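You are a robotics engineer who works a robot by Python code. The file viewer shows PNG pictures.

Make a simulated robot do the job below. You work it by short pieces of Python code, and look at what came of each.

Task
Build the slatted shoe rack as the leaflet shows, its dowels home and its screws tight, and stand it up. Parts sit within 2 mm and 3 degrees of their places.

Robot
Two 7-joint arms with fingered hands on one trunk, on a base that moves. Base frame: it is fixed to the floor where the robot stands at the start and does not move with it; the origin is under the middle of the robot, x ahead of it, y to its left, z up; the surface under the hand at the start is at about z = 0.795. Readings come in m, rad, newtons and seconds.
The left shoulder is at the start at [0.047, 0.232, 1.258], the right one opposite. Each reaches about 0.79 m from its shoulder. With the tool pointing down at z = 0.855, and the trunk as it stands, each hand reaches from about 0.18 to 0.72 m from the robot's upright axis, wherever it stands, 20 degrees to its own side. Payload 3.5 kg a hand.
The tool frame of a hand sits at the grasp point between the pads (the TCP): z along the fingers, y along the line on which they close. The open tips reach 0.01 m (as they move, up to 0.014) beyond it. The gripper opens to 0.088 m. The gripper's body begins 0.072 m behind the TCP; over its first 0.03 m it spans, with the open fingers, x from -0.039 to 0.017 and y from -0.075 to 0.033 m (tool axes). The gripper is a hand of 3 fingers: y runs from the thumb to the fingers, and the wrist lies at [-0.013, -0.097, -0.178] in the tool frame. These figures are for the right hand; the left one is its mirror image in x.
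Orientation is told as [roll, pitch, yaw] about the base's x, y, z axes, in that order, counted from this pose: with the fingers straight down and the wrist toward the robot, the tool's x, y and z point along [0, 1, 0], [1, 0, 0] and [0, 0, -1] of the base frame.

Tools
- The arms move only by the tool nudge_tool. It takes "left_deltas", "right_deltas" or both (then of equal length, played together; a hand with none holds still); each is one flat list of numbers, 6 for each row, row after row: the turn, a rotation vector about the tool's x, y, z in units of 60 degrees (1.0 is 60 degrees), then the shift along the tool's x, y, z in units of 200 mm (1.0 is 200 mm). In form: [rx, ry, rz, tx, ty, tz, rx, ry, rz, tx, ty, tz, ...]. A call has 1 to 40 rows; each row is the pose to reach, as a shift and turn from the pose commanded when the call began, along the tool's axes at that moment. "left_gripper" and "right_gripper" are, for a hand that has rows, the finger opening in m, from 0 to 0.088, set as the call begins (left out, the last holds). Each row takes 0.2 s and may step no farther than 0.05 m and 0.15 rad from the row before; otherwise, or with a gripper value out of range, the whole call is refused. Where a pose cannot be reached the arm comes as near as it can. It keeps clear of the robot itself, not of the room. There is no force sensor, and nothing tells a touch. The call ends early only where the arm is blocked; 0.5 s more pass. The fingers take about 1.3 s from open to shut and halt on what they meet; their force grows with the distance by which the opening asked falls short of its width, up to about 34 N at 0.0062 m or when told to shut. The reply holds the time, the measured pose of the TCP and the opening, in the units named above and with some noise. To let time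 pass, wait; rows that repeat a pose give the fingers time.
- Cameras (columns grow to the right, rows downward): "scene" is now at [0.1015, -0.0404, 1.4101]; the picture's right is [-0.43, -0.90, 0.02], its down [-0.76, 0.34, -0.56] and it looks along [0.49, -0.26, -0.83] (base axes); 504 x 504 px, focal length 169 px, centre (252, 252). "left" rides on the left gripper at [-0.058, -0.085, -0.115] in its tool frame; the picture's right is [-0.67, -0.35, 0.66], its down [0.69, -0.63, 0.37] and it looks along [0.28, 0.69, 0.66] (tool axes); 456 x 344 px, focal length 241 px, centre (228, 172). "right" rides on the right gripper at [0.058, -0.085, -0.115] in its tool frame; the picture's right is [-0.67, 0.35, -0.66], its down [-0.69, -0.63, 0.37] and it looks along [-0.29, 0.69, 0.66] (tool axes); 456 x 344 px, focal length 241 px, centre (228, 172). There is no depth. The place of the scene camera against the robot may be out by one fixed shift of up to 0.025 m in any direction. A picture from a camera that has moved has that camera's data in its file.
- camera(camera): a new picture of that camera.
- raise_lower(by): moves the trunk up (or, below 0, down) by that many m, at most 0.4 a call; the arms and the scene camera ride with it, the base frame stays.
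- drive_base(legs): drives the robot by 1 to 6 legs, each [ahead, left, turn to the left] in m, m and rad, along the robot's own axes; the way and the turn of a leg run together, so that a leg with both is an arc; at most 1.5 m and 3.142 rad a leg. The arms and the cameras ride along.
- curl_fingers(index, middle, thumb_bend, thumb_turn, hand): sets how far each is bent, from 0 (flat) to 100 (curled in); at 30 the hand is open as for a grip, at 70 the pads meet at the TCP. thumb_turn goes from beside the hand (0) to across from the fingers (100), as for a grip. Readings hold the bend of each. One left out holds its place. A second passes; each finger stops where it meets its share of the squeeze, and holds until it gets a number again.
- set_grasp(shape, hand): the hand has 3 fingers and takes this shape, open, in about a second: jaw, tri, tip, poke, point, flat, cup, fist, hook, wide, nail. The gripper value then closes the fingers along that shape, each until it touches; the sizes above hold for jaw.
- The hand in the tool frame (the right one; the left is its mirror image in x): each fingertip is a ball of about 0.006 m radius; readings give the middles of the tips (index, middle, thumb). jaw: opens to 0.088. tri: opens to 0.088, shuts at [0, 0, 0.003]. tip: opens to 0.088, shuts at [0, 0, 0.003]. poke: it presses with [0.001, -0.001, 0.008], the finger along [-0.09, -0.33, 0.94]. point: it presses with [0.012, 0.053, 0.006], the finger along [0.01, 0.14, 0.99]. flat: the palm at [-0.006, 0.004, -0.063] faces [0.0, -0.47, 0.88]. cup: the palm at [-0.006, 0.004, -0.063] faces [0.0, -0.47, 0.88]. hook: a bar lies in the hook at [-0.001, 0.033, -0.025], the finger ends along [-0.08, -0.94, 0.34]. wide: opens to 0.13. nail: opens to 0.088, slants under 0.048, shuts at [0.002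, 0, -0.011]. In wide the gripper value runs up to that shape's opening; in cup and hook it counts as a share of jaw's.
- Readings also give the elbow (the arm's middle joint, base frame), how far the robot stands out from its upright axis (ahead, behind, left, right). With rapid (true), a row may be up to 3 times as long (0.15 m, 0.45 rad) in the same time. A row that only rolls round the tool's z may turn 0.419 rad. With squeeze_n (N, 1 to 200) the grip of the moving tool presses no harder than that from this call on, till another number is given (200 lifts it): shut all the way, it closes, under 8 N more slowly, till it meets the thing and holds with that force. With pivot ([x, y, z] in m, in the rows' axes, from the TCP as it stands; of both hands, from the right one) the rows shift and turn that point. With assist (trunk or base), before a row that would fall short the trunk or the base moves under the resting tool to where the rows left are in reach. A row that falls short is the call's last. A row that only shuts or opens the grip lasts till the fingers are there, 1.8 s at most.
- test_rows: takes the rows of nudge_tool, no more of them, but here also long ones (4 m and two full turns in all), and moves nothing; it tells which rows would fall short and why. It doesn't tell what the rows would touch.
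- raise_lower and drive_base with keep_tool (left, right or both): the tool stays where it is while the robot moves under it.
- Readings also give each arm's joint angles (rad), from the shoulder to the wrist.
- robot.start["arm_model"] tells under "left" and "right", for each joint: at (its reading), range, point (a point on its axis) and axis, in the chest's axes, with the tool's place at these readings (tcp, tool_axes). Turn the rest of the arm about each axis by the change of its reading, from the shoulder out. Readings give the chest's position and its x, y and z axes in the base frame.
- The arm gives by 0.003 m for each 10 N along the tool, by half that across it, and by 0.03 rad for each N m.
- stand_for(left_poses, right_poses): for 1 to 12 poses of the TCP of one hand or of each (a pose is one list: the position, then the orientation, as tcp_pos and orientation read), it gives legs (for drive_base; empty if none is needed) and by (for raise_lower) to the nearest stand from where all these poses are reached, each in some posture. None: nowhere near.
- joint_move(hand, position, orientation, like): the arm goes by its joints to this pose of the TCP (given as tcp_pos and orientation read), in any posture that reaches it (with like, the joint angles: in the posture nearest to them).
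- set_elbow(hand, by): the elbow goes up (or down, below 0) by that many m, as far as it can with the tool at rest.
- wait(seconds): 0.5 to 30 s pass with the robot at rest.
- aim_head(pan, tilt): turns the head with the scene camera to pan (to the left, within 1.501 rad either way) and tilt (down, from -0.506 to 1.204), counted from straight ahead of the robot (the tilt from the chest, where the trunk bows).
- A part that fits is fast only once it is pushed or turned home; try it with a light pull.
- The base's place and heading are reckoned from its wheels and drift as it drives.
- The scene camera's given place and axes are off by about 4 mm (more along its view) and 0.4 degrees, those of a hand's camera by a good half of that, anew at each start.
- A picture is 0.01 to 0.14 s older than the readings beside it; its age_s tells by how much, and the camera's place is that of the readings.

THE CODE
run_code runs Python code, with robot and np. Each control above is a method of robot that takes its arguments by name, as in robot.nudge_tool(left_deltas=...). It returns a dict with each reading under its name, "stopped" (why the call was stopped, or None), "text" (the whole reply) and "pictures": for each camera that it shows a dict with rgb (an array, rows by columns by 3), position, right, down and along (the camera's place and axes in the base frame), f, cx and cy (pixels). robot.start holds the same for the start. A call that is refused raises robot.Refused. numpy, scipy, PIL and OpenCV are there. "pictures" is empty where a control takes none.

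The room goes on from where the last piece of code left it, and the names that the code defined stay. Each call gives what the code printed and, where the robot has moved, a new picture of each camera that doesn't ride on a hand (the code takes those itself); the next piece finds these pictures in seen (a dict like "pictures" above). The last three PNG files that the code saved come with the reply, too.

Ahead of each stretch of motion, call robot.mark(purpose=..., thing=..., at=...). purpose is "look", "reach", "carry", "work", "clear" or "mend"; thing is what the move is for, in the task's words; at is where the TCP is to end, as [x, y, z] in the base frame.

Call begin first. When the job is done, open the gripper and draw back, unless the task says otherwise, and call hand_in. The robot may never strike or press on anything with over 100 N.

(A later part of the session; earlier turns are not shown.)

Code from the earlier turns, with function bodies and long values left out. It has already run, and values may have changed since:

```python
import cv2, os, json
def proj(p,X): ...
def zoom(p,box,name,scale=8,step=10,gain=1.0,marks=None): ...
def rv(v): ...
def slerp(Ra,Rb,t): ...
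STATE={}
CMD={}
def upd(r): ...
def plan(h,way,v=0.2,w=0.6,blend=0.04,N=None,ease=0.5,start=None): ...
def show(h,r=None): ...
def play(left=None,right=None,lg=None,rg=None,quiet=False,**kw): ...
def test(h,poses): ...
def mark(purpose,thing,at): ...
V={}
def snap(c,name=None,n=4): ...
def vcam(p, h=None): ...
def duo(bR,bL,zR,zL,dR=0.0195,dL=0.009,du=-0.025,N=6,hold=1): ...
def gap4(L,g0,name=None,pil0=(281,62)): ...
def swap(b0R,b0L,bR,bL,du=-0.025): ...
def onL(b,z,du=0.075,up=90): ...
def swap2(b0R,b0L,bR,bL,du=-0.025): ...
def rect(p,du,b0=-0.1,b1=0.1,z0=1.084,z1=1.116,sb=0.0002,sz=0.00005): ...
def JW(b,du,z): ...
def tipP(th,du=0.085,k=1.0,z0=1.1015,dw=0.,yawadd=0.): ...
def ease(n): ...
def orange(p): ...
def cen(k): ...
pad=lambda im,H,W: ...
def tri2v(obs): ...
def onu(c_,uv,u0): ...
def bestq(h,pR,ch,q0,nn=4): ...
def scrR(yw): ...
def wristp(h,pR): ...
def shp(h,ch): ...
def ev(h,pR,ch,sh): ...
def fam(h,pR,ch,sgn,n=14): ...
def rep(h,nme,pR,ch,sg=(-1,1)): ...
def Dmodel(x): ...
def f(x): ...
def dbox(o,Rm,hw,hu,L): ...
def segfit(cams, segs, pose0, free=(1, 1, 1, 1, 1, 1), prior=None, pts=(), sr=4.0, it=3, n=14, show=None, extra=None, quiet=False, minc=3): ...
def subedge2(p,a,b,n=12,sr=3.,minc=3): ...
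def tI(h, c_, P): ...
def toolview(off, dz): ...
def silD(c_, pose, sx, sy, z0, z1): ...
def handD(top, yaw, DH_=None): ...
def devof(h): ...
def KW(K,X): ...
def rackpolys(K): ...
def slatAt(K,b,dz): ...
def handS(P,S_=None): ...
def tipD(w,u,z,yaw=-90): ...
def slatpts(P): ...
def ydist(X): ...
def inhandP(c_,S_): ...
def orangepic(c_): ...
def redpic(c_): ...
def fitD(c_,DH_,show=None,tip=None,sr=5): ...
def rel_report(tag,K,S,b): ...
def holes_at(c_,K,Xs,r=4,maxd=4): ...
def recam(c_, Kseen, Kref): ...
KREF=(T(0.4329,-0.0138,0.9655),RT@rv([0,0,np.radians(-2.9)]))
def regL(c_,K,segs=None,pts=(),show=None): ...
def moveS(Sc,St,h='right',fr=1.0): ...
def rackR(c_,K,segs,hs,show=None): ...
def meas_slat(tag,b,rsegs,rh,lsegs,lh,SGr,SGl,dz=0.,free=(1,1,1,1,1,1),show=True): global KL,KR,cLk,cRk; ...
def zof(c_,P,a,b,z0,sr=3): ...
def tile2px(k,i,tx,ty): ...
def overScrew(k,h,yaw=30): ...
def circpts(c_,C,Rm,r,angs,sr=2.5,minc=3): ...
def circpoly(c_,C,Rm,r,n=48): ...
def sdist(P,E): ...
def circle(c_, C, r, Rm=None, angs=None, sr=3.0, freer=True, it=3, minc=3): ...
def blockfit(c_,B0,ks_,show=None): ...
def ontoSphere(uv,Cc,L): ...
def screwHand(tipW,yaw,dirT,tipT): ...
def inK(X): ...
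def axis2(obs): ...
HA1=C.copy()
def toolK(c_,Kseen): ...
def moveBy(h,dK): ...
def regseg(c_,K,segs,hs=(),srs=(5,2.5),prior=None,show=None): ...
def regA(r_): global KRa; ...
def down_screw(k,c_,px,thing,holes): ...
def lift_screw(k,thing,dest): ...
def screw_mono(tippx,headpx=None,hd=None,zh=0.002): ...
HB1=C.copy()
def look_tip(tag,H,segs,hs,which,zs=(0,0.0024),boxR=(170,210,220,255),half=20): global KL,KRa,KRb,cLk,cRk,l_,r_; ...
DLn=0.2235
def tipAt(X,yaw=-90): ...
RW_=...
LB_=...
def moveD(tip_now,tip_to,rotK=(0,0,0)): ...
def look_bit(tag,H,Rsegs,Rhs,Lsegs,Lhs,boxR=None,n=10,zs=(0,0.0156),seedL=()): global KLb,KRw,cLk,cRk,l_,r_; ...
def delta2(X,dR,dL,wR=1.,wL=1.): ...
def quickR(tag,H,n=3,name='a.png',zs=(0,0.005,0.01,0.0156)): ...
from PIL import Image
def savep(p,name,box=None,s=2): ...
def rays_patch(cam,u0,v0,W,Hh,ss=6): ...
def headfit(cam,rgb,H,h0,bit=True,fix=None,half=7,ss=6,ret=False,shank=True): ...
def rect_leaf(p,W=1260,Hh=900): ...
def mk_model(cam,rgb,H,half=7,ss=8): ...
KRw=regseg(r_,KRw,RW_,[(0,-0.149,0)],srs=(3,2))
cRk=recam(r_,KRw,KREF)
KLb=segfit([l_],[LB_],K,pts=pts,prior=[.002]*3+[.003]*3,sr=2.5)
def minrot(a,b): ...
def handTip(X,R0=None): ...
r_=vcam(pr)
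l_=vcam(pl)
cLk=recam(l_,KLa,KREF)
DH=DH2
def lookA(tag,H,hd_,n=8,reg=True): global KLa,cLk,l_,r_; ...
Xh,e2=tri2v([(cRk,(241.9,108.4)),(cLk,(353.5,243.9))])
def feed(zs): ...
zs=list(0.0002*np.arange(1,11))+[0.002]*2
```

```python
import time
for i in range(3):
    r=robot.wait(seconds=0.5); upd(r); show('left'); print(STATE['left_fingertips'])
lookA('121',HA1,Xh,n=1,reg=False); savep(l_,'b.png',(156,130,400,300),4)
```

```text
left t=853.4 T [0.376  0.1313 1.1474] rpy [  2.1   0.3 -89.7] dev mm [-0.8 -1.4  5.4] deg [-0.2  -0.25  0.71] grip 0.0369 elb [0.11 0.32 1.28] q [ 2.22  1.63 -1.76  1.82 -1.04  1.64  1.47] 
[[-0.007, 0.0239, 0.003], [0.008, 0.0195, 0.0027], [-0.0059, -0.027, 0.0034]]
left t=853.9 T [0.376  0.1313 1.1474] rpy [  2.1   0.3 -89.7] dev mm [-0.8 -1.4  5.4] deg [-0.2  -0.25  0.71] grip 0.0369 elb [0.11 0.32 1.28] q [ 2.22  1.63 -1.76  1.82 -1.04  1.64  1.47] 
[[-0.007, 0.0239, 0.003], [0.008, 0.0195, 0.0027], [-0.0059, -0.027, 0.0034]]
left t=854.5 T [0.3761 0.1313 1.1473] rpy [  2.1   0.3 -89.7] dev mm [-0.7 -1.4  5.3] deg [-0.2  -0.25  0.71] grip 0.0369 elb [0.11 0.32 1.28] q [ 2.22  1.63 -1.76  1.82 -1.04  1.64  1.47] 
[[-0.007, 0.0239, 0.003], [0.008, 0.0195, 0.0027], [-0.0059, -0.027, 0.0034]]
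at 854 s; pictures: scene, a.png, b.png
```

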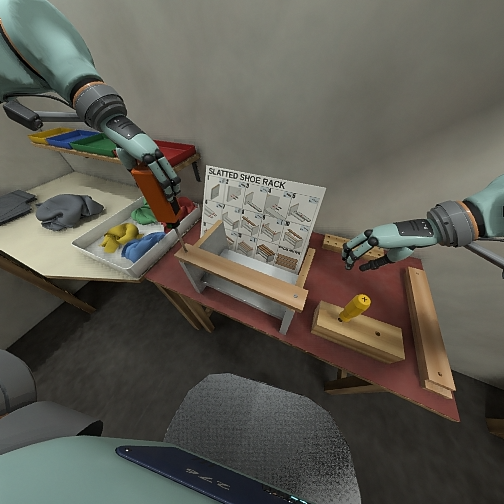

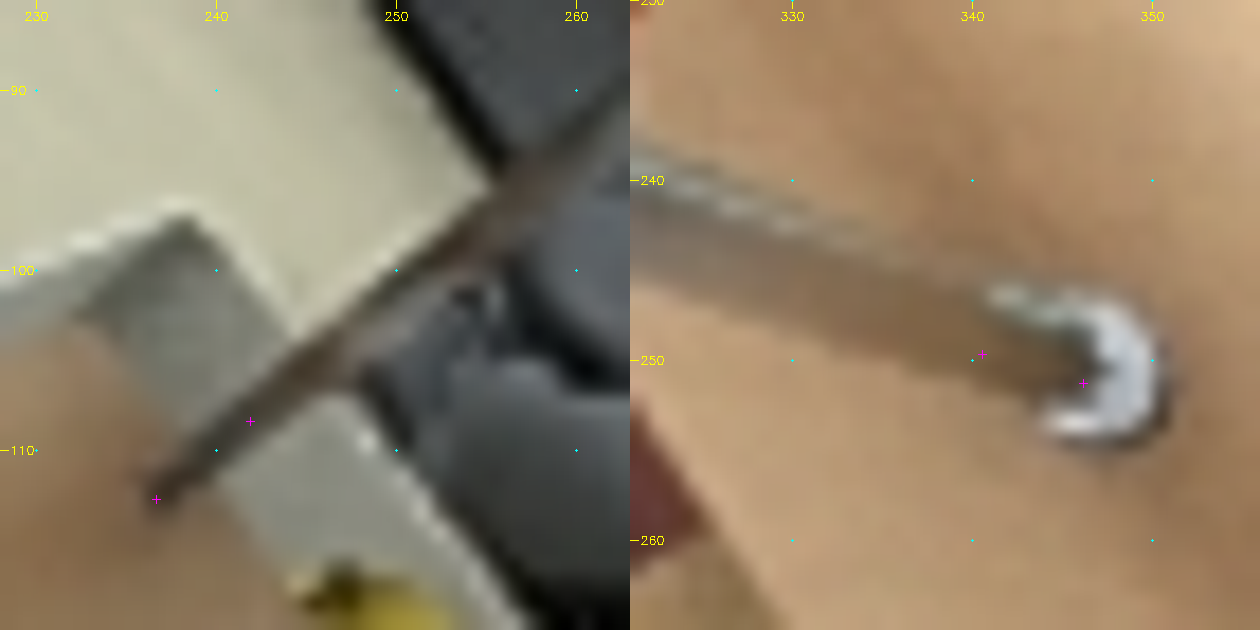

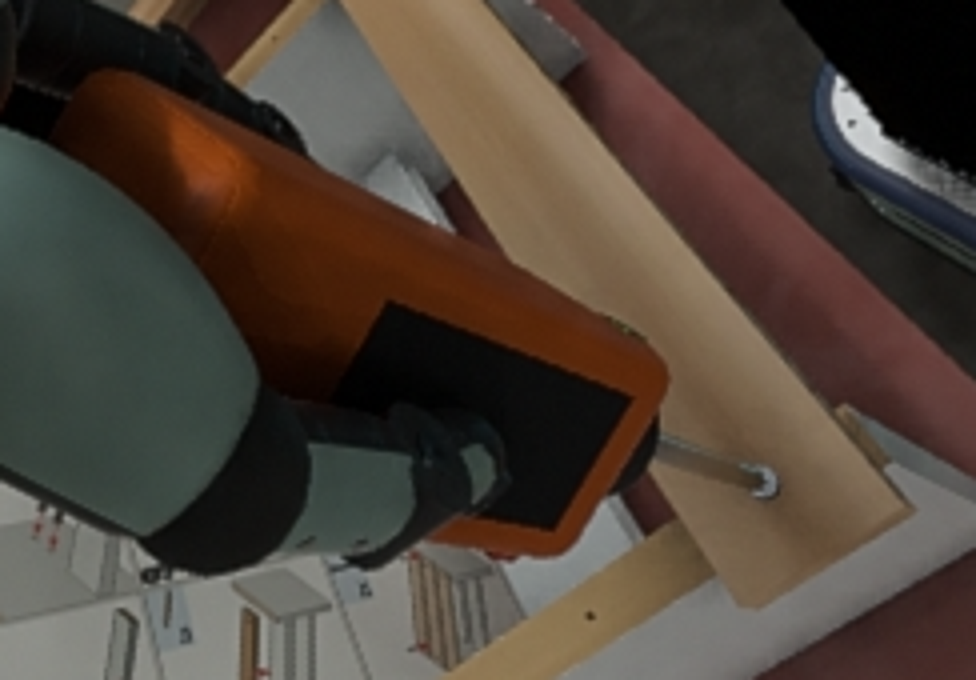

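```python
lookA('121',HA1,Xh,n=8,reg=True)
zs=[-0.003,-0.0042,-0.0042,0.001,0.005,0.0065]+[0.0065]*2
r=play(left=feed(zs),squeeze_n=22)
print(STATE['left_fingertips'],STATE['left_bend'])
pl=snap('left','L122a',n=1); savep(pl,'b.png',(156,130,400,300),4)
r=robot.wait(seconds=1.5); upd(r); show('left'); print(STATE['left_fingertips'])
lookA('122',HA1,Xh,n=1,reg=False); savep(l_,'c.png',(156,130,400,300),4)
```

```text
fit T [ 0.4333 -0.0143  0.9666] d mm [-0.4 -0.   0.5] deg [ 0.01  0.03 -0.08] sd [0.21 0.12 0.34 0.05 0.11 0.04] | 0:14 0.10/0.43 0:14 -0.15/0.28 0:14 -0.06/0.45 0:14 0.00/0.09 0:14 0.06/0.07 0:14 -0.14/0.20 | pts []
left t=856.1 T [0.376  0.1307 1.1451] rpy [  2.2   0.5 -89.6] dev mm [-0.8 -2.   9.6] deg [-0.09 -0.31  0.88] grip 0.0347 elb [0.11 0.32 1.28] q [ 2.22  1.63 -1.75  1.83 -1.05  1.64  1.48] 
[[-0.0058, 0.0238, 0.0029], [0.0077, 0.0179, 0.0007], [-0.0113, -0.0272, 0.0026]] [54.0, 61.0, 55.0, 94.0]
left t=857.8 T [0.3764 0.131  1.1446] rpy [  2.3   0.2 -89.3] dev mm [-0.5 -1.8  9.1] deg [-0.37 -0.42  1.16] grip 0.0341 elb [0.11 0.32 1.28] q [ 2.21  1.63 -1.75  1.83 -1.04  1.63  1.48] 
[[-0.0058, 0.0238, 0.0029], [0.0077, 0.0173, 0.0013], [-0.0136, -0.0271, 0.0018]]
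at 858 s; pictures: scene, b.png, a.png, c.png
```

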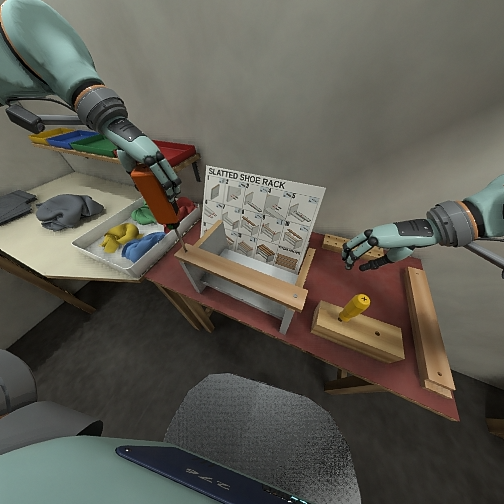

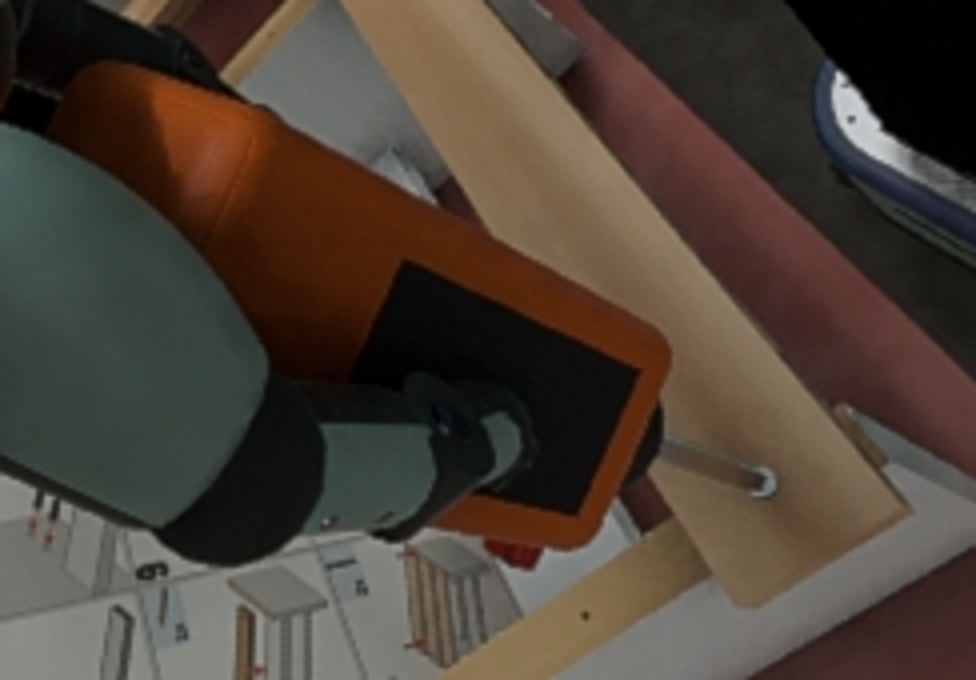

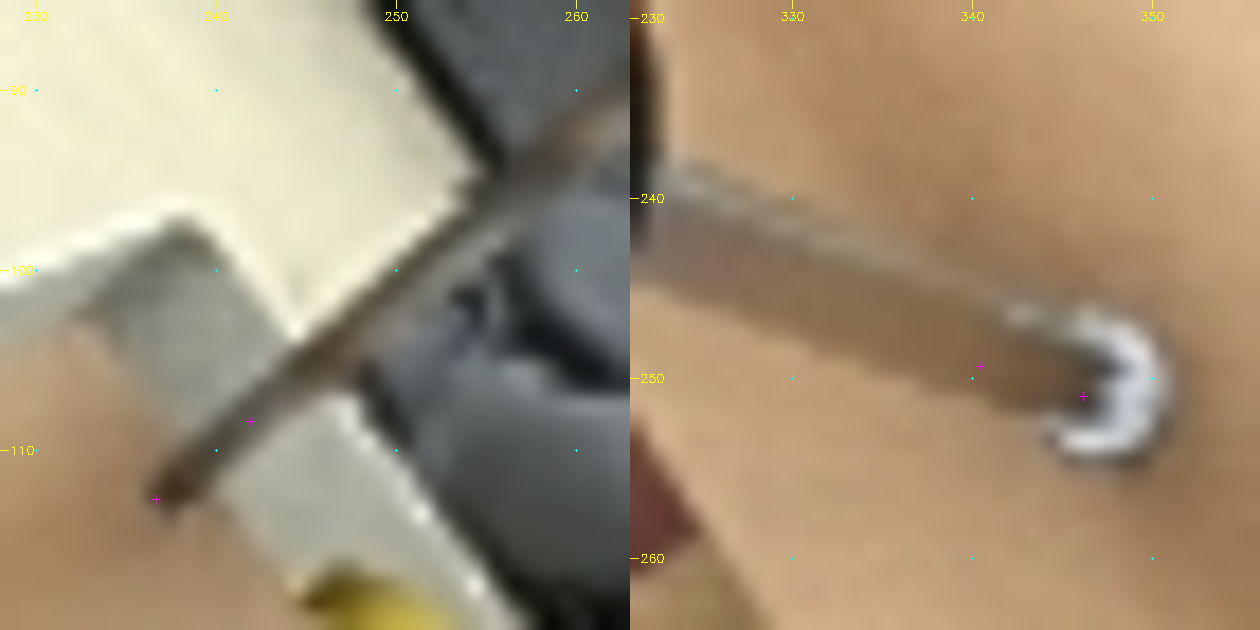

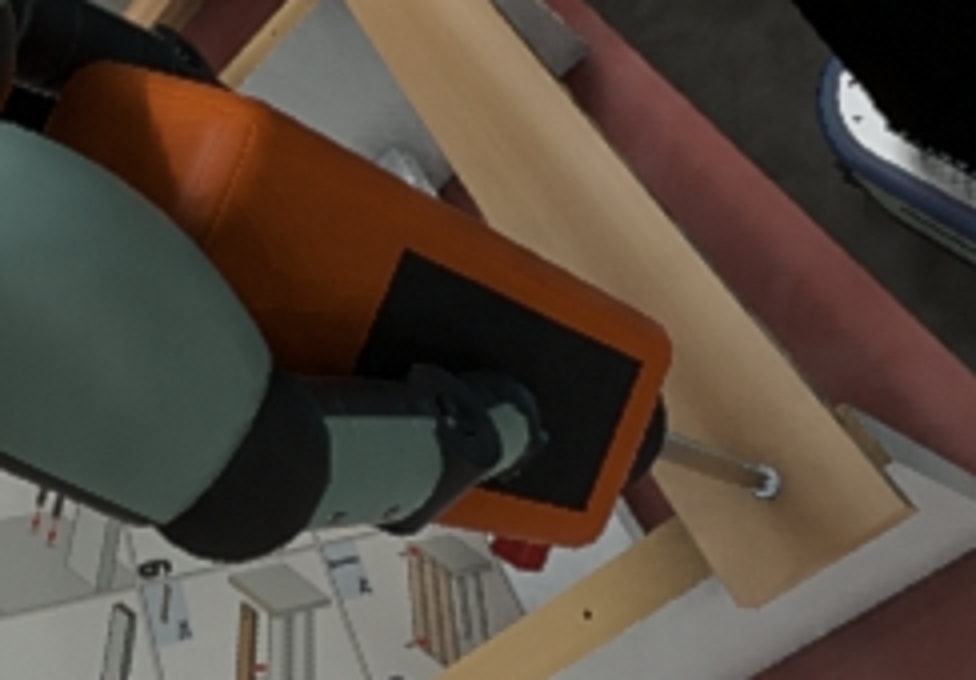

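```python
pl=snap('left','L123',n=1); savep(pl,'b.png',(156,130,400,300),4)
ims=[]
for k in ['L119','L120','L121','L122a','L122','L123']:
    im=zoom(V[k],(338,241,356,259),None,scale=20,gain=1.5,step=1000); cv2.putText(im,k,(5,15),0,0.5,(255,255,0),1); ims.append(im)
Image.fromarray(np.vstack([np.hstack(ims[:3]),np.hstack(ims[3:])])).save('a.png')
```

```text
at 858 s; pictures: b.png, a.png
```

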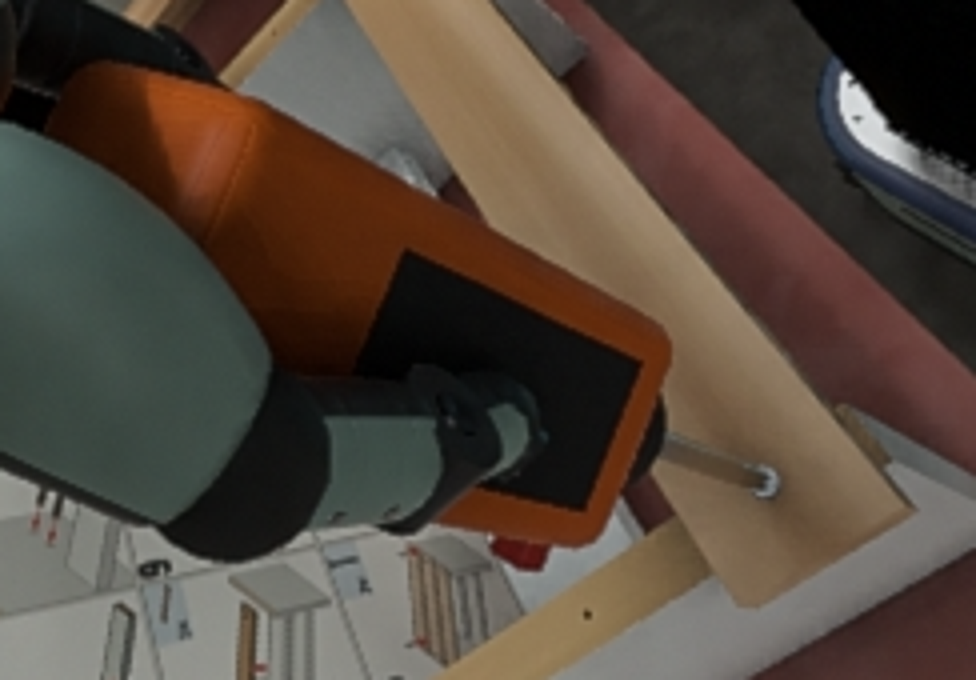

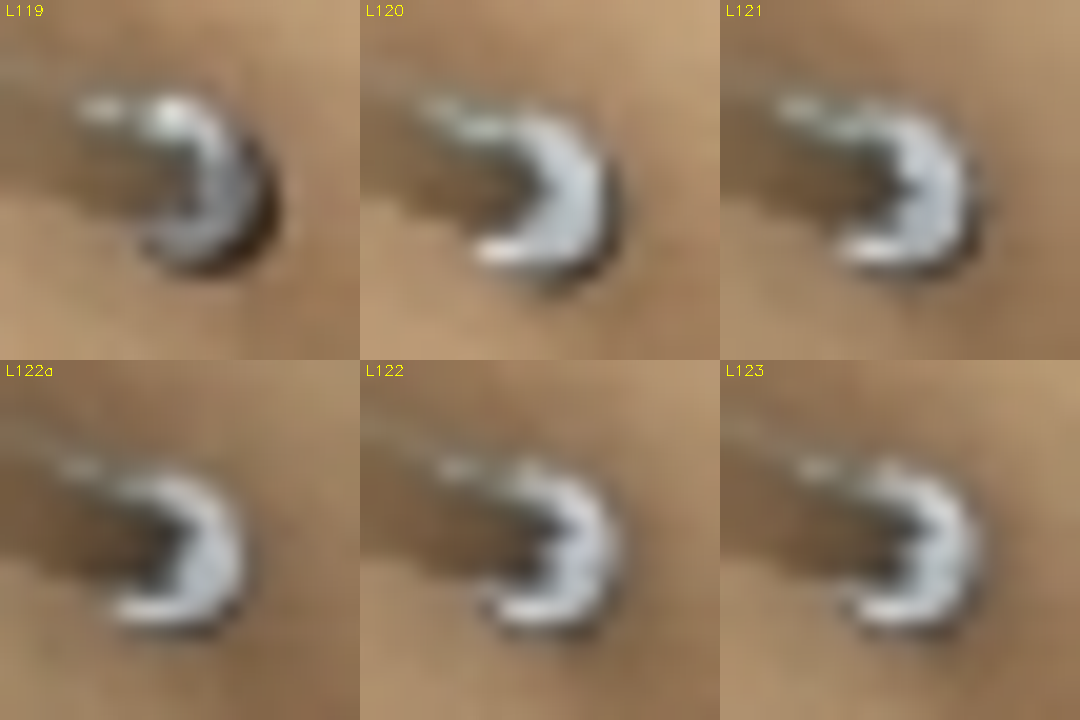

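```python
for i in range(2):
    r=robot.wait(seconds=0.5); upd(r); show('left'); print(STATE['left_fingertips'])
    pl=snap('left','L124_%d'%i,n=1)
savep(pl,'b.png',(156,130,400,300),4)
ims=[]
for k in ['L123','L124_0','L124_1']:
    im=zoom(V[k],(338,241,356,259),None,scale=20,gain=1.5,step=1000); cv2.putText(im,k,(5,15),0,0.5,(255,255,0),1); ims.append(im)
Image.fromarray(np.hstack(ims)).save('a.png')
```

```text
left t=858.3 T [0.3763 0.1306 1.1441] rpy [  2.4   0.2 -89.4] dev mm [-0.6 -2.1  8.6] deg [-0.32 -0.54  1.05] grip 0.0341 elb [0.11 0.32 1.28] q [ 2.21  1.63 -1.75  1.83 -1.04  1.63  1.48] 
[[-0.0058, 0.0238, 0.0029], [0.0077, 0.0173, 0.0013], [-0.0136, -0.0271, 0.0018]]
left t=858.8 T [0.3763 0.1305 1.1441] rpy [  2.4   0.2 -89.4] dev mm [-0.5 -2.2  8.6] deg [-0.32 -0.54  1.05] grip 0.034 elb [0.11 0.32 1.28] q [ 2.21  1.63 -1.75  1.83 -1.04  1.63  1.48] 
[[-0.0058, 0.0238, 0.0029], [0.0077, 0.0173, 0.0013], [-0.0136, -0.0271, 0.0018]]
at 859 s; pictures: scene, b.png, a.png
```

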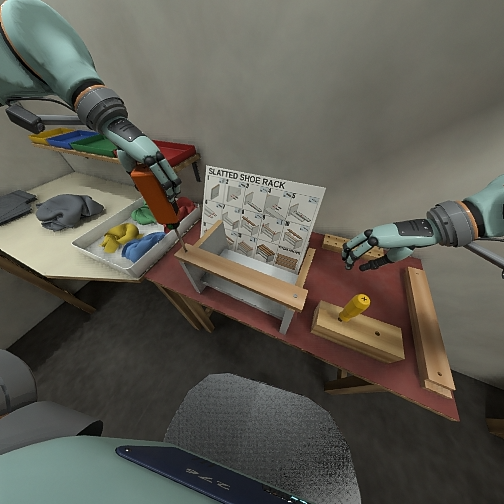

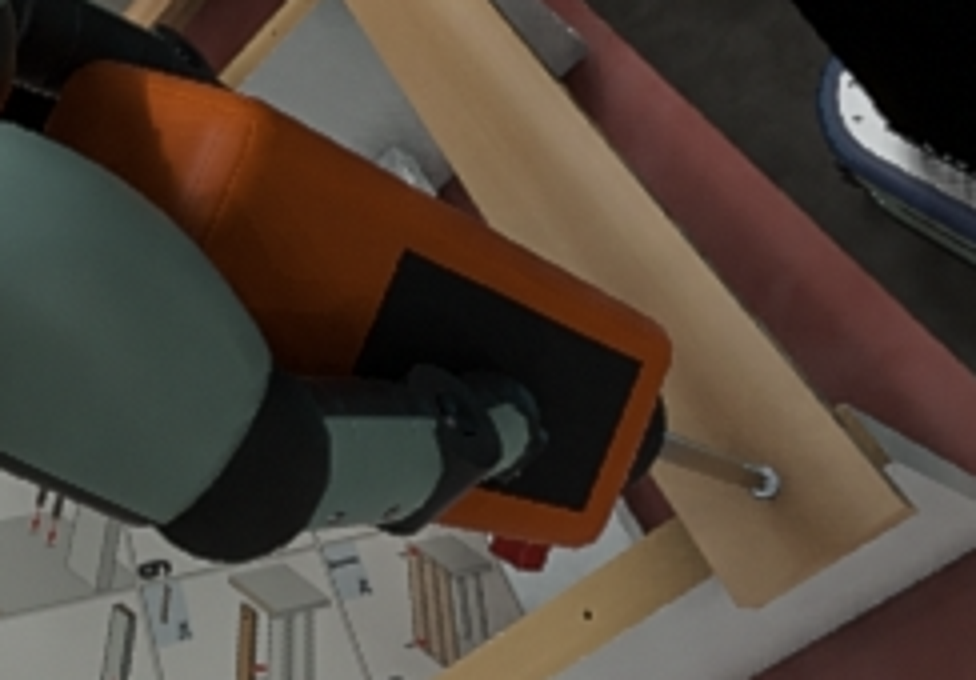

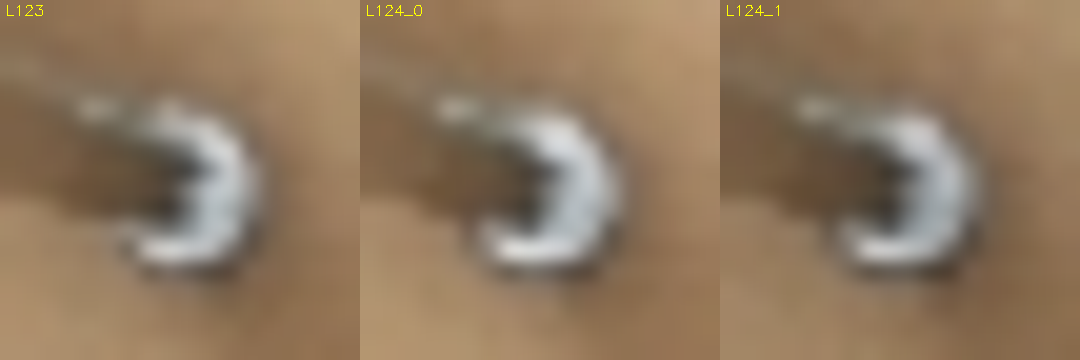

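```python
ks=[]
pl=snap('left','L125_0',n=6); ks.append('L125_0'); pr=snap('right','R125_0',n=8)
for i in range(1,4):
    r=robot.wait(seconds=0.6); upd(r); show('left'); print(STATE['left_fingertips'])
    pl=snap('left','L125_%d'%i,n=6); ks.append('L125_%d'%i)
pr=snap('right','R125_3',n=8)
savep(pl,'b.png',(156,130,400,300),4)
ims=[]
for k in ks:
    im=zoom(V[k],(339,243,355,259),None,scale=19,gain=1.5,step=1000); cv2.putText(im,k,(5,15),0,0.5,(255,255,0),1); ims.append(im)
ims2=[]
for k in ['R119','R121','R125_0','R125_3']:
    im=zoom(V[k],(230,103,246,119),None,scale=19,gain=1.3,step=1000); cv2.putText(im,k,(5,15),0,0.5,(255,255,0),1); ims2.append(im)
Image.fromarray(np.vstack([np.hstack(ims),np.hstack(ims2)])).save('a.png')
```

```text
left t=859.5 T [0.3764 0.1305 1.144 ] rpy [  2.4   0.2 -89.4] dev mm [-0.4 -2.2  8.5] deg [-0.32 -0.54  1.05] grip 0.034 elb [0.11 0.32 1.28] q [ 2.21  1.63 -1.75  1.83 -1.04  1.63  1.48] 
[[-0.0058, 0.0238, 0.0029], [0.0077, 0.0173, 0.0013], [-0.0136, -0.0271, 0.0018]]
left t=860.1 T [0.3763 0.1306 1.144 ] rpy [  2.4   0.2 -89.4] dev mm [-0.6 -2.1  8.5] deg [-0.32 -0.54  1.05] grip 0.034 elb [0.11 0.32 1.28] q [ 2.21  1.63 -1.75  1.83 -1.04  1.63  1.48] 
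[[-0.0058, 0.0238, 0.0029], [0.0077, 0.0173, 0.0013], [-0.0136, -0.0271, 0.0018]]
left t=860.7 T [0.3763 0.1306 1.144 ] rpy [  2.4   0.2 -89.4] dev mm [-0.6 -2.1  8.5] deg [-0.32 -0.54  1.05] grip 0.034 elb [0.11 0.32 1.28] q [ 2.21  1.63 -1.75  1.83 -1.04  1.63  1.48] 
[[-0.0058, 0.0238, 0.0029], [0.0077, 0.0173, 0.0013], [-0.0136, -0.0271, 0.0018]]
at 861 s; pictures: scene, b.png, a.png
```

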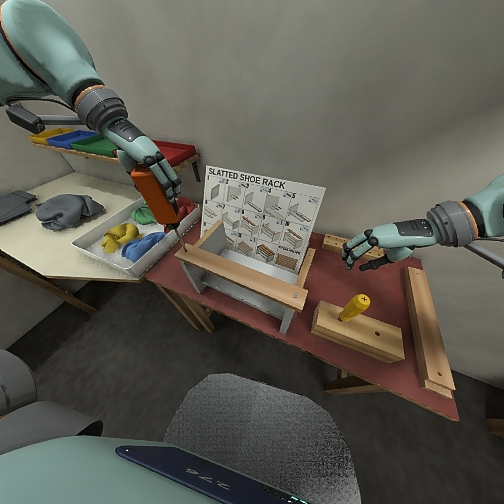

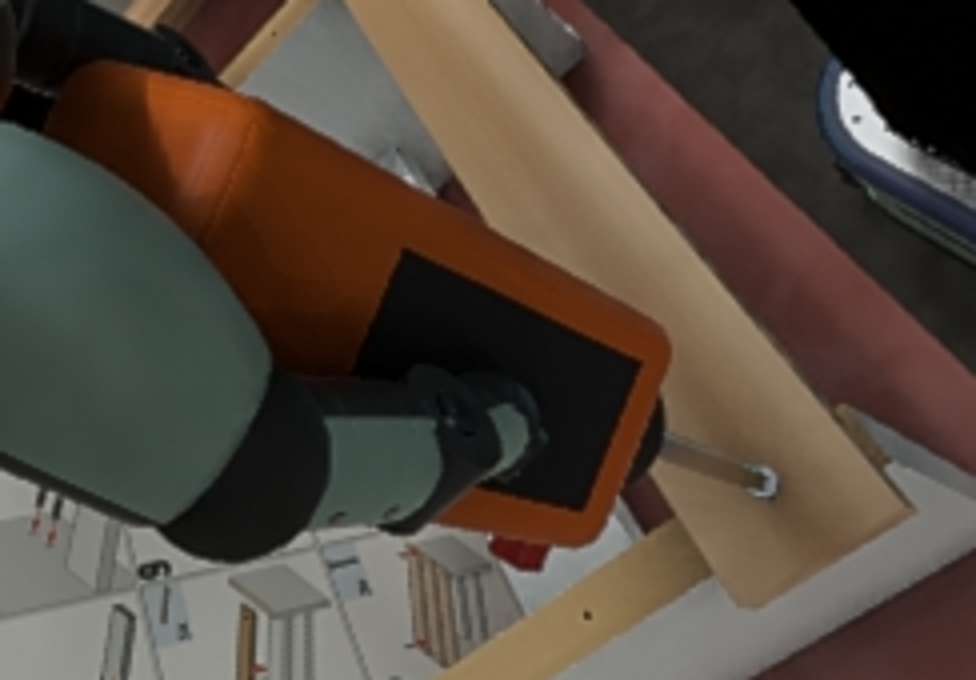

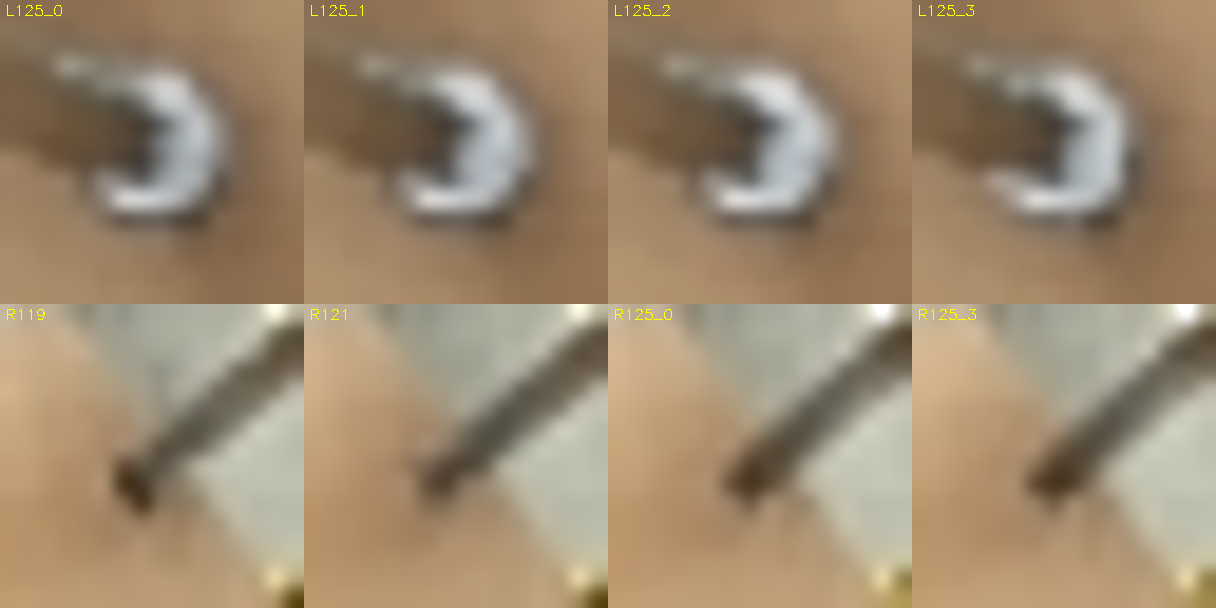

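```python
mark('clear','screw of the near slat at panel A',moveBy('left',[0,0,0.05])[0])
r=play(left=plan('left',[moveBy('left',[0,0,0.009])],N=2,ease=0.))
print(STATE['left_fingertips'],STATE['left_bend'])
pl=snap('left','L126',n=2); savep(pl,'b.png',(156,130,400,300),4)
r=play(left=plan('left',[moveBy('left',[0,0,0.002])],N=3,ease=0.),squeeze_n=2)
print(STATE['left_fingertips'],STATE['left_bend'])
lookA('127',HA1,Xh,n=4,reg=False); savep(l_,'c.png',(156,130,400,300),4)
```

```text
left t=861.7 T [0.3754 0.1337 1.145 ] rpy [  2.    0.2 -90. ] dev mm [-1.4  1.   0.5] deg [-0.37 -0.14  0.48] grip 0.0325 elb [0.11 0.32 1.28] q [ 2.22  1.63 -1.75  1.83 -1.05  1.65  1.47] 
[[-0.0058, 0.0238, 0.0029], [0.0082, 0.018, 0.0018], [-0.0104, -0.027, 0.0024]] [53.0, 60.0, 55.0, 94.0]
left t=862.8 T [0.3765 0.1331 1.1464] rpy [  2.1   0.1 -90.3] dev mm [-0.3  0.4 -0.1] deg [-0.43 -0.25  0.19] grip 0.0382 elb [0.12 0.32 1.29] q [ 2.22  1.63 -1.75  1.82 -1.05  1.65  1.47] 
[[-0.0067, 0.0251, 0.0042], [0.0073, 0.0208, 0.0027], [-0.0072, -0.0292, 0.0035]] [52.0, 58.0, 52.0, 96.0]
at 863 s; pictures: scene, b.png, a.png, c.png
```

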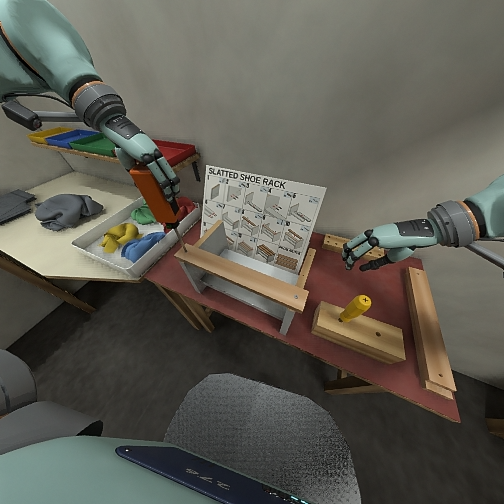

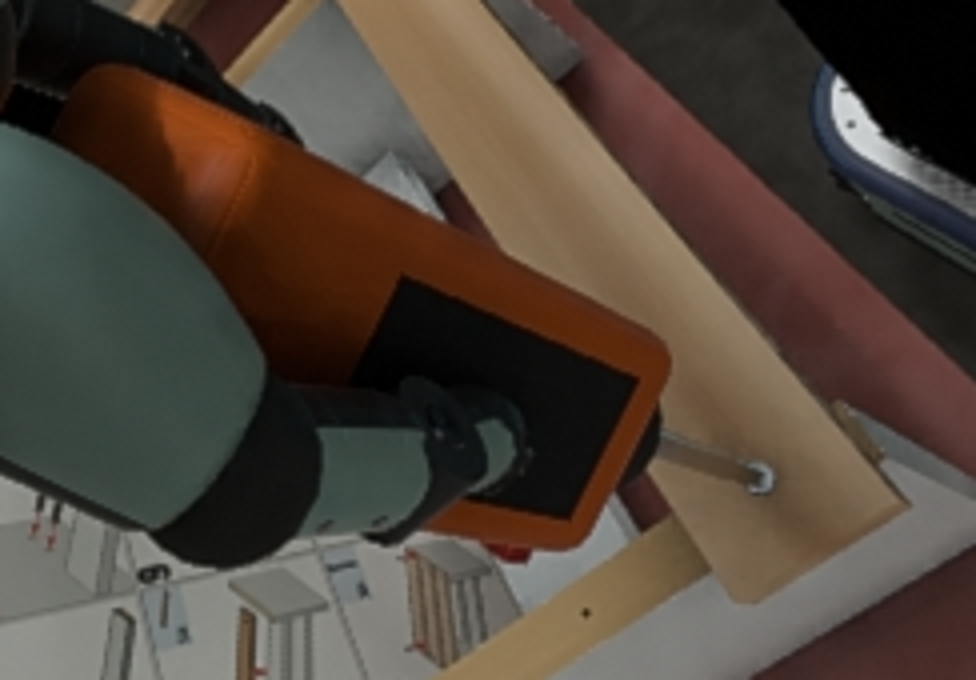

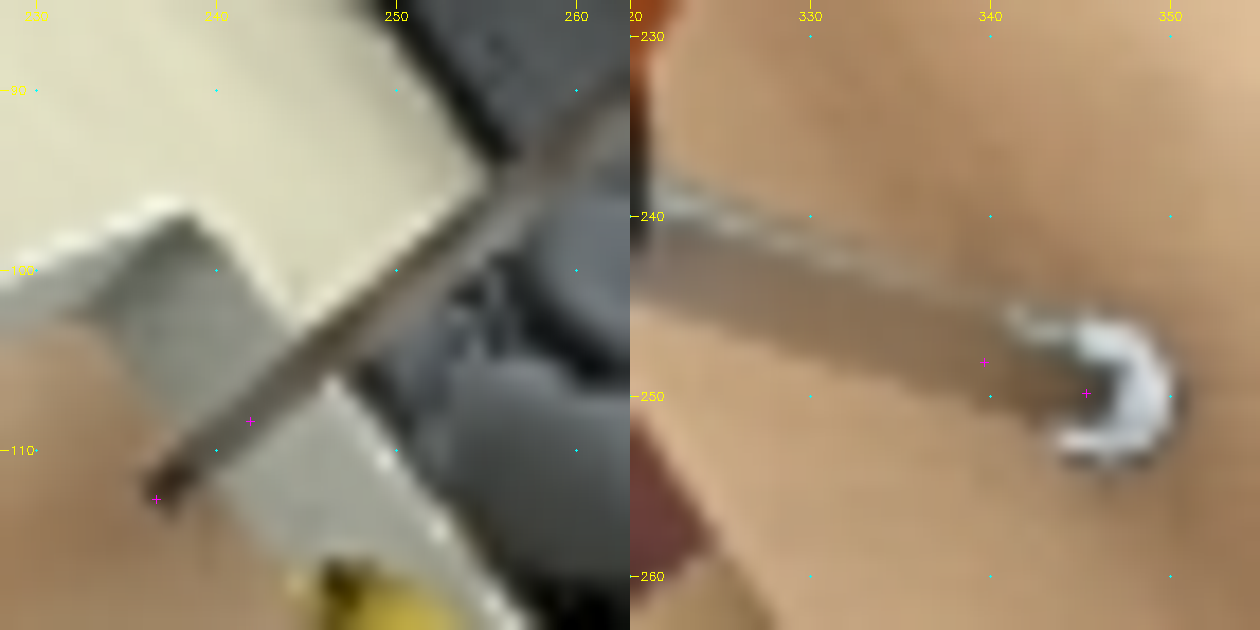

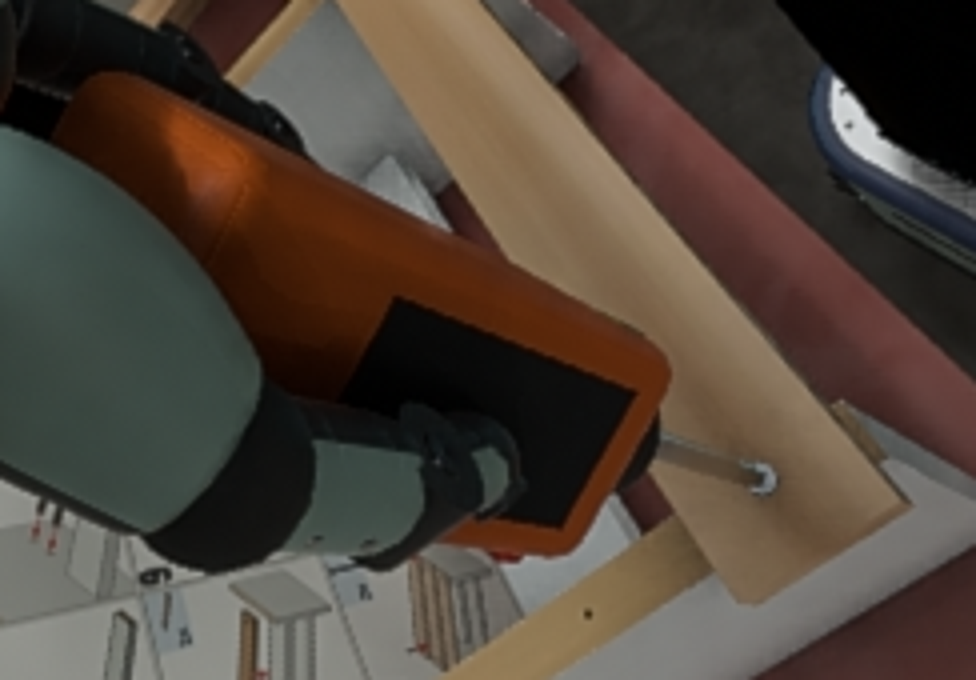

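```python
p_,R_=CMD['left']; M=rv([0,0,np.radians(15)]); piv=HA1.copy()
mark('mend','grip on the power driver',p_)
r=play(left=plan('left',[(piv+M@(p_-piv)+[0,0,0.001],M@R_)],N=4))
print(STATE['left_fingertips'],STATE['left_bend'])
pl=snap('left','L128',n=4); l_=vcam(pl); savep(l_,'c.png',(156,130,400,300),4)
```

```text
left t=864.1 T [0.3785 0.1334 1.1459] rpy [  2.1   0.4 -75.5] dev mm [ 0.4 -0.5 -1.6] deg [-0.09 -0.22 -0.08] grip 0.0382 elb [0.09 0.33 1.28] q [ 2.23  1.7  -1.74  1.91 -1.08  1.5   1.79] 
[[-0.0069, 0.0237, 0.0045], [0.0076, 0.0226, 0.0025], [-0.0015, -0.0287, 0.0033]] [53.0, 56.0, 50.0, 99.0]
at 864 s; pictures: scene, c.png
```

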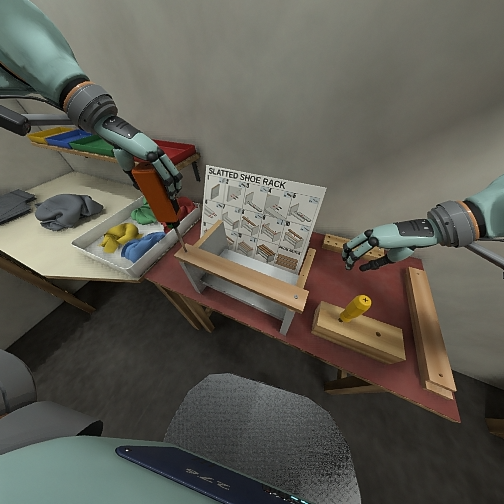

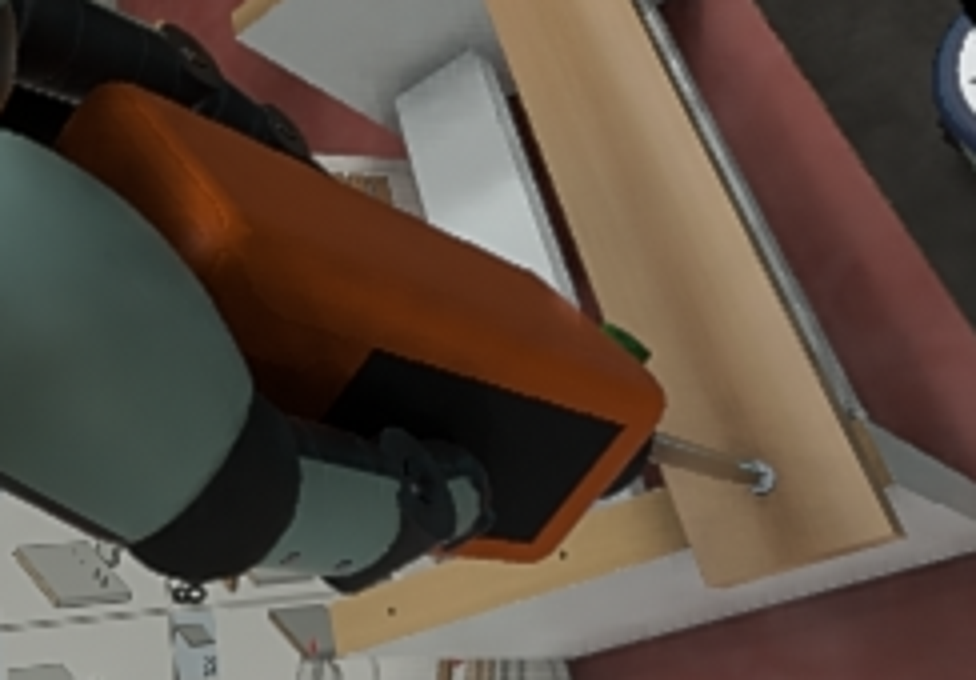

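```python
D=inhandP(l_,DH)
P3=[(0,[-0.0126,0.0213,-0.0301],(156+373/4,130+350/4),0.5),(0,[-0.0126,0.0213,-0.095],(156+624/4,130+426/4),0.5),(0,[0,0,-DLn],(345.6,249.3),0.3)]
D=segfit([l_],[[]],D,pts=P3,prior=[.004,.004,.008,.06,.06,.4],it=1)
DH,D_=fitD(l_,tI('left',l_,D),show=((170,130,370,290),'b.png',5),tip=(345.6,249.3),sr=3)
tipH=l_['tool'][1].T@(HA1+[0,0,-0.003]-l_['tool'][0]); print(tipH)
Rn=rv([0,0,np.radians(-14.5)])@CMD['left'][1]
way=[moveBy('left',[0,0,0.016]),handTip(KW(KREF,[-0.068,0.12,0.038]),slerp(CMD['left'][1],Rn,0.1)),handTip(KW(KREF,[-0.068,-0.12,0.036]),Rn),handTip(HB1+[0,0,0.011],Rn)]
rows=[CMD['left']]+plan('left',way,v=0.16,blend=0.012); print(len(rows)); test('left',rows)
```

```text
fit T [0.3803 0.1383 1.1964] d mm [2.9 0.4 3.3] deg [ 1.4  -1.9  -2.11] sd [1.37 1.58 1.98 0.27 0.31 2.45] |  | pts [[0.0, -0.0], [0.0, 0.0], [-0.0, -0.0]]
fit T [0.3786 0.1378 1.1973] d mm [-0.1  0.1  0.2] deg [-0.02 -0.03  0.02] sd [0.34 0.39 0.59 0.13 0.13 0.26] | 0:4 0.01/0.05 0:6 0.00/0.13 0:10 0.00/0.21 1:10 0.32/0.76 | pts [[-0.2, 0.2]]
top in tool [ 0.0029 -0.0046 -0.0513] axis in tool [-0.051  0.011  0.999] twist 10.3 axis T [0.014 0.008 1.   ] tip T [0.3754 0.1359 0.9739] px [345.4 249.5]
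[-0.01009978 -0.00485242  0.16918616]
14
every row is in reach
left fingertips at the last pose, as now bent (base frame): [[0.281, -0.285, 1.155], [0.295, -0.287, 1.157], [0.302, -0.235, 1.157]]
at 864 s; pictures: scene, b.png
```

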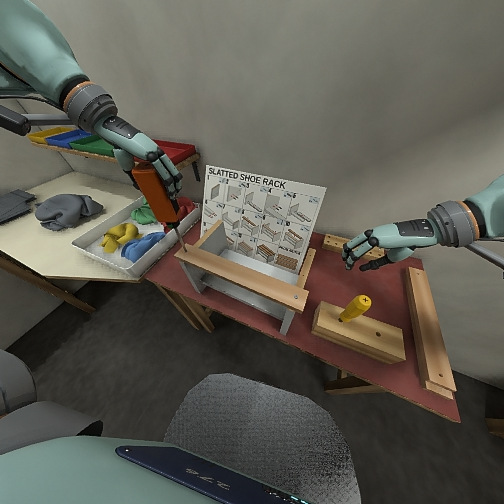

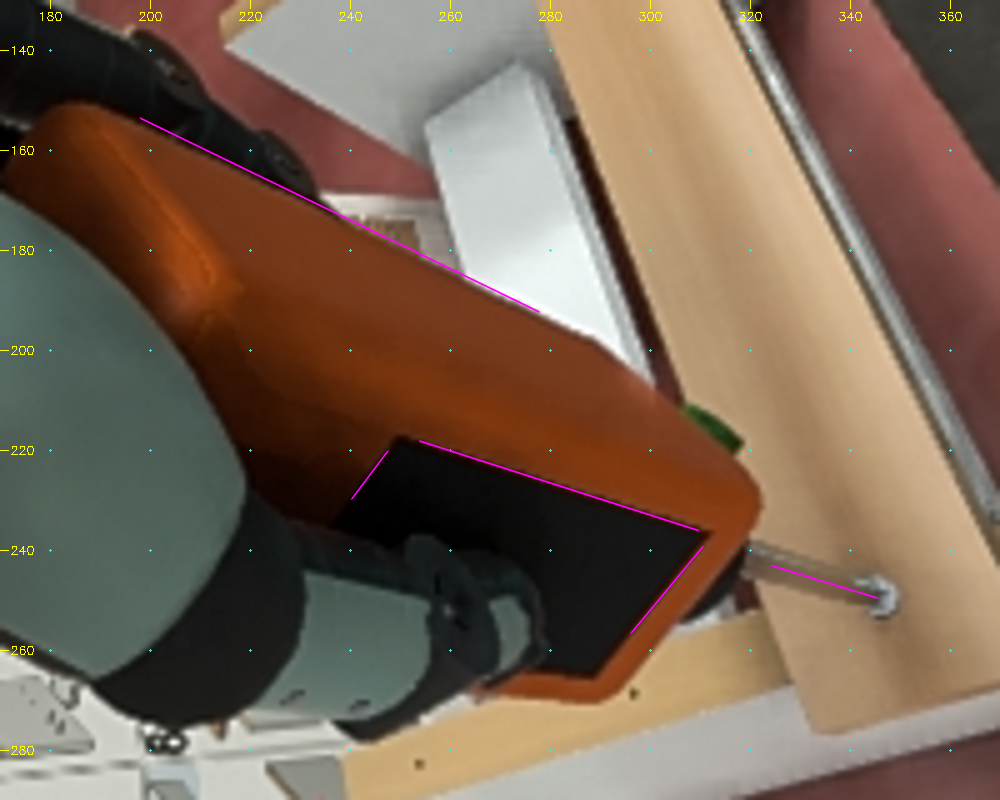

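```python
mark('carry','power driver to the screw of the near slat at panel B',way[-1][0])
r=play(left=[CMD['left']]+rows,squeeze_n=8)
print(STATE['left_fingertips'],STATE['left_bend'])
def lookB(tag,H,hz,n=8,reg=True,Rs=None,Ls=None,Rh_=None,Lh_=None,sc=18):
    global r_,l_,KLb,cLk,KRw,cRk
    pr=snap('right','R'+tag,n=n); pl=snap('left','L'+tag,n=n); r_=vcam(pr); l_=vcam(pl)
    if reg:
        KRw=regseg(r_,KRw,Rs or RW_,[] if Rh_ is None else Rh_,srs=(3,2))
        K=segfit([l_],[Ls or LB_],KLb,prior=[.002]*3+[.003]*3,sr=3.5,quiet=True,it=2)
        KLb=segfit([l_],[Ls or LB_],K,prior=[.002]*3+[.003]*3,sr=2.5); cRk=recam(r_,KRw,KREF)
    cLk=recam(l_,KLb,KREF); mk_=[H,H+[0,0,hz]]
    uR=proj(cRk,H).astype(int); uL=proj(cLk,H).astype(int)
    a=zoom(r_,(uR[0]-8,uR[1]-27,uR[0]+27,uR[1]+8),None,scale=sc,gain=1.1,marks=proj(cRk,mk_)); b=zoom(l_,(uL[0]-25,uL[1]-21,uL[0]+10,uL[1]+14),None,scale=sc,gain=1.6,marks=proj(cLk,mk_))
    Image.fromarray(np.hstack([a,b])).save('a.png')
lookB('129',HB1,0.011)
zoom(r_,(228,101,248,121),'b.png',scale=24,gain=1.1,marks=proj(cRk,[HA1]))
```

```text
left t=868.1 T [ 0.3585 -0.1669  1.16  ] rpy [  3.    0.4 -89.8] dev mm [-1.  -0.3  0.1] deg [-0.25 -0.06  0.14] grip 0.0361 elb [0.23 0.19 1.36] q [ 2.42  0.98 -1.63  1.96 -0.86  0.96  2.38] 
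[[-0.0062, 0.0244, 0.0047], [0.008, 0.0196, 0.0032], [-0.0073, -0.0281, 0.0027]] [53.0, 57.0, 54.0, 96.0]
fit T [ 0.4317 -0.0146  0.9623] d mm [-0.  0. -0.] deg [0.   0.02 0.  ] sd [0.21 0.17 0.22 0.05 0.1  0.1 ] | 0:10 -0.10/0.39 0:10 0.10/0.18 0:10 0.01/0.07 0:6 -0.00/0.00 0:6 -0.09/0.04 0:10 -0.01/0.40 0:5 0.09/0.07 | pts []
fit T [ 0.431  -0.0142  0.9666] d mm [-0.1  0.   0. ] deg [-0.01 -0.01  0.01] sd [0.34 0.18 0.69 0.13 0.13 0.09] | 0:12 0.05/0.09 0:12 0.00/0.38 0:4 -0.11/0.11 0:6 0.09/0.03 0:5 0.20/0.04 0:3 -0.11/0.08 0:6 -0.08/0.57 | pts []
at 868 s; pictures: scene, a.png, b.png
```

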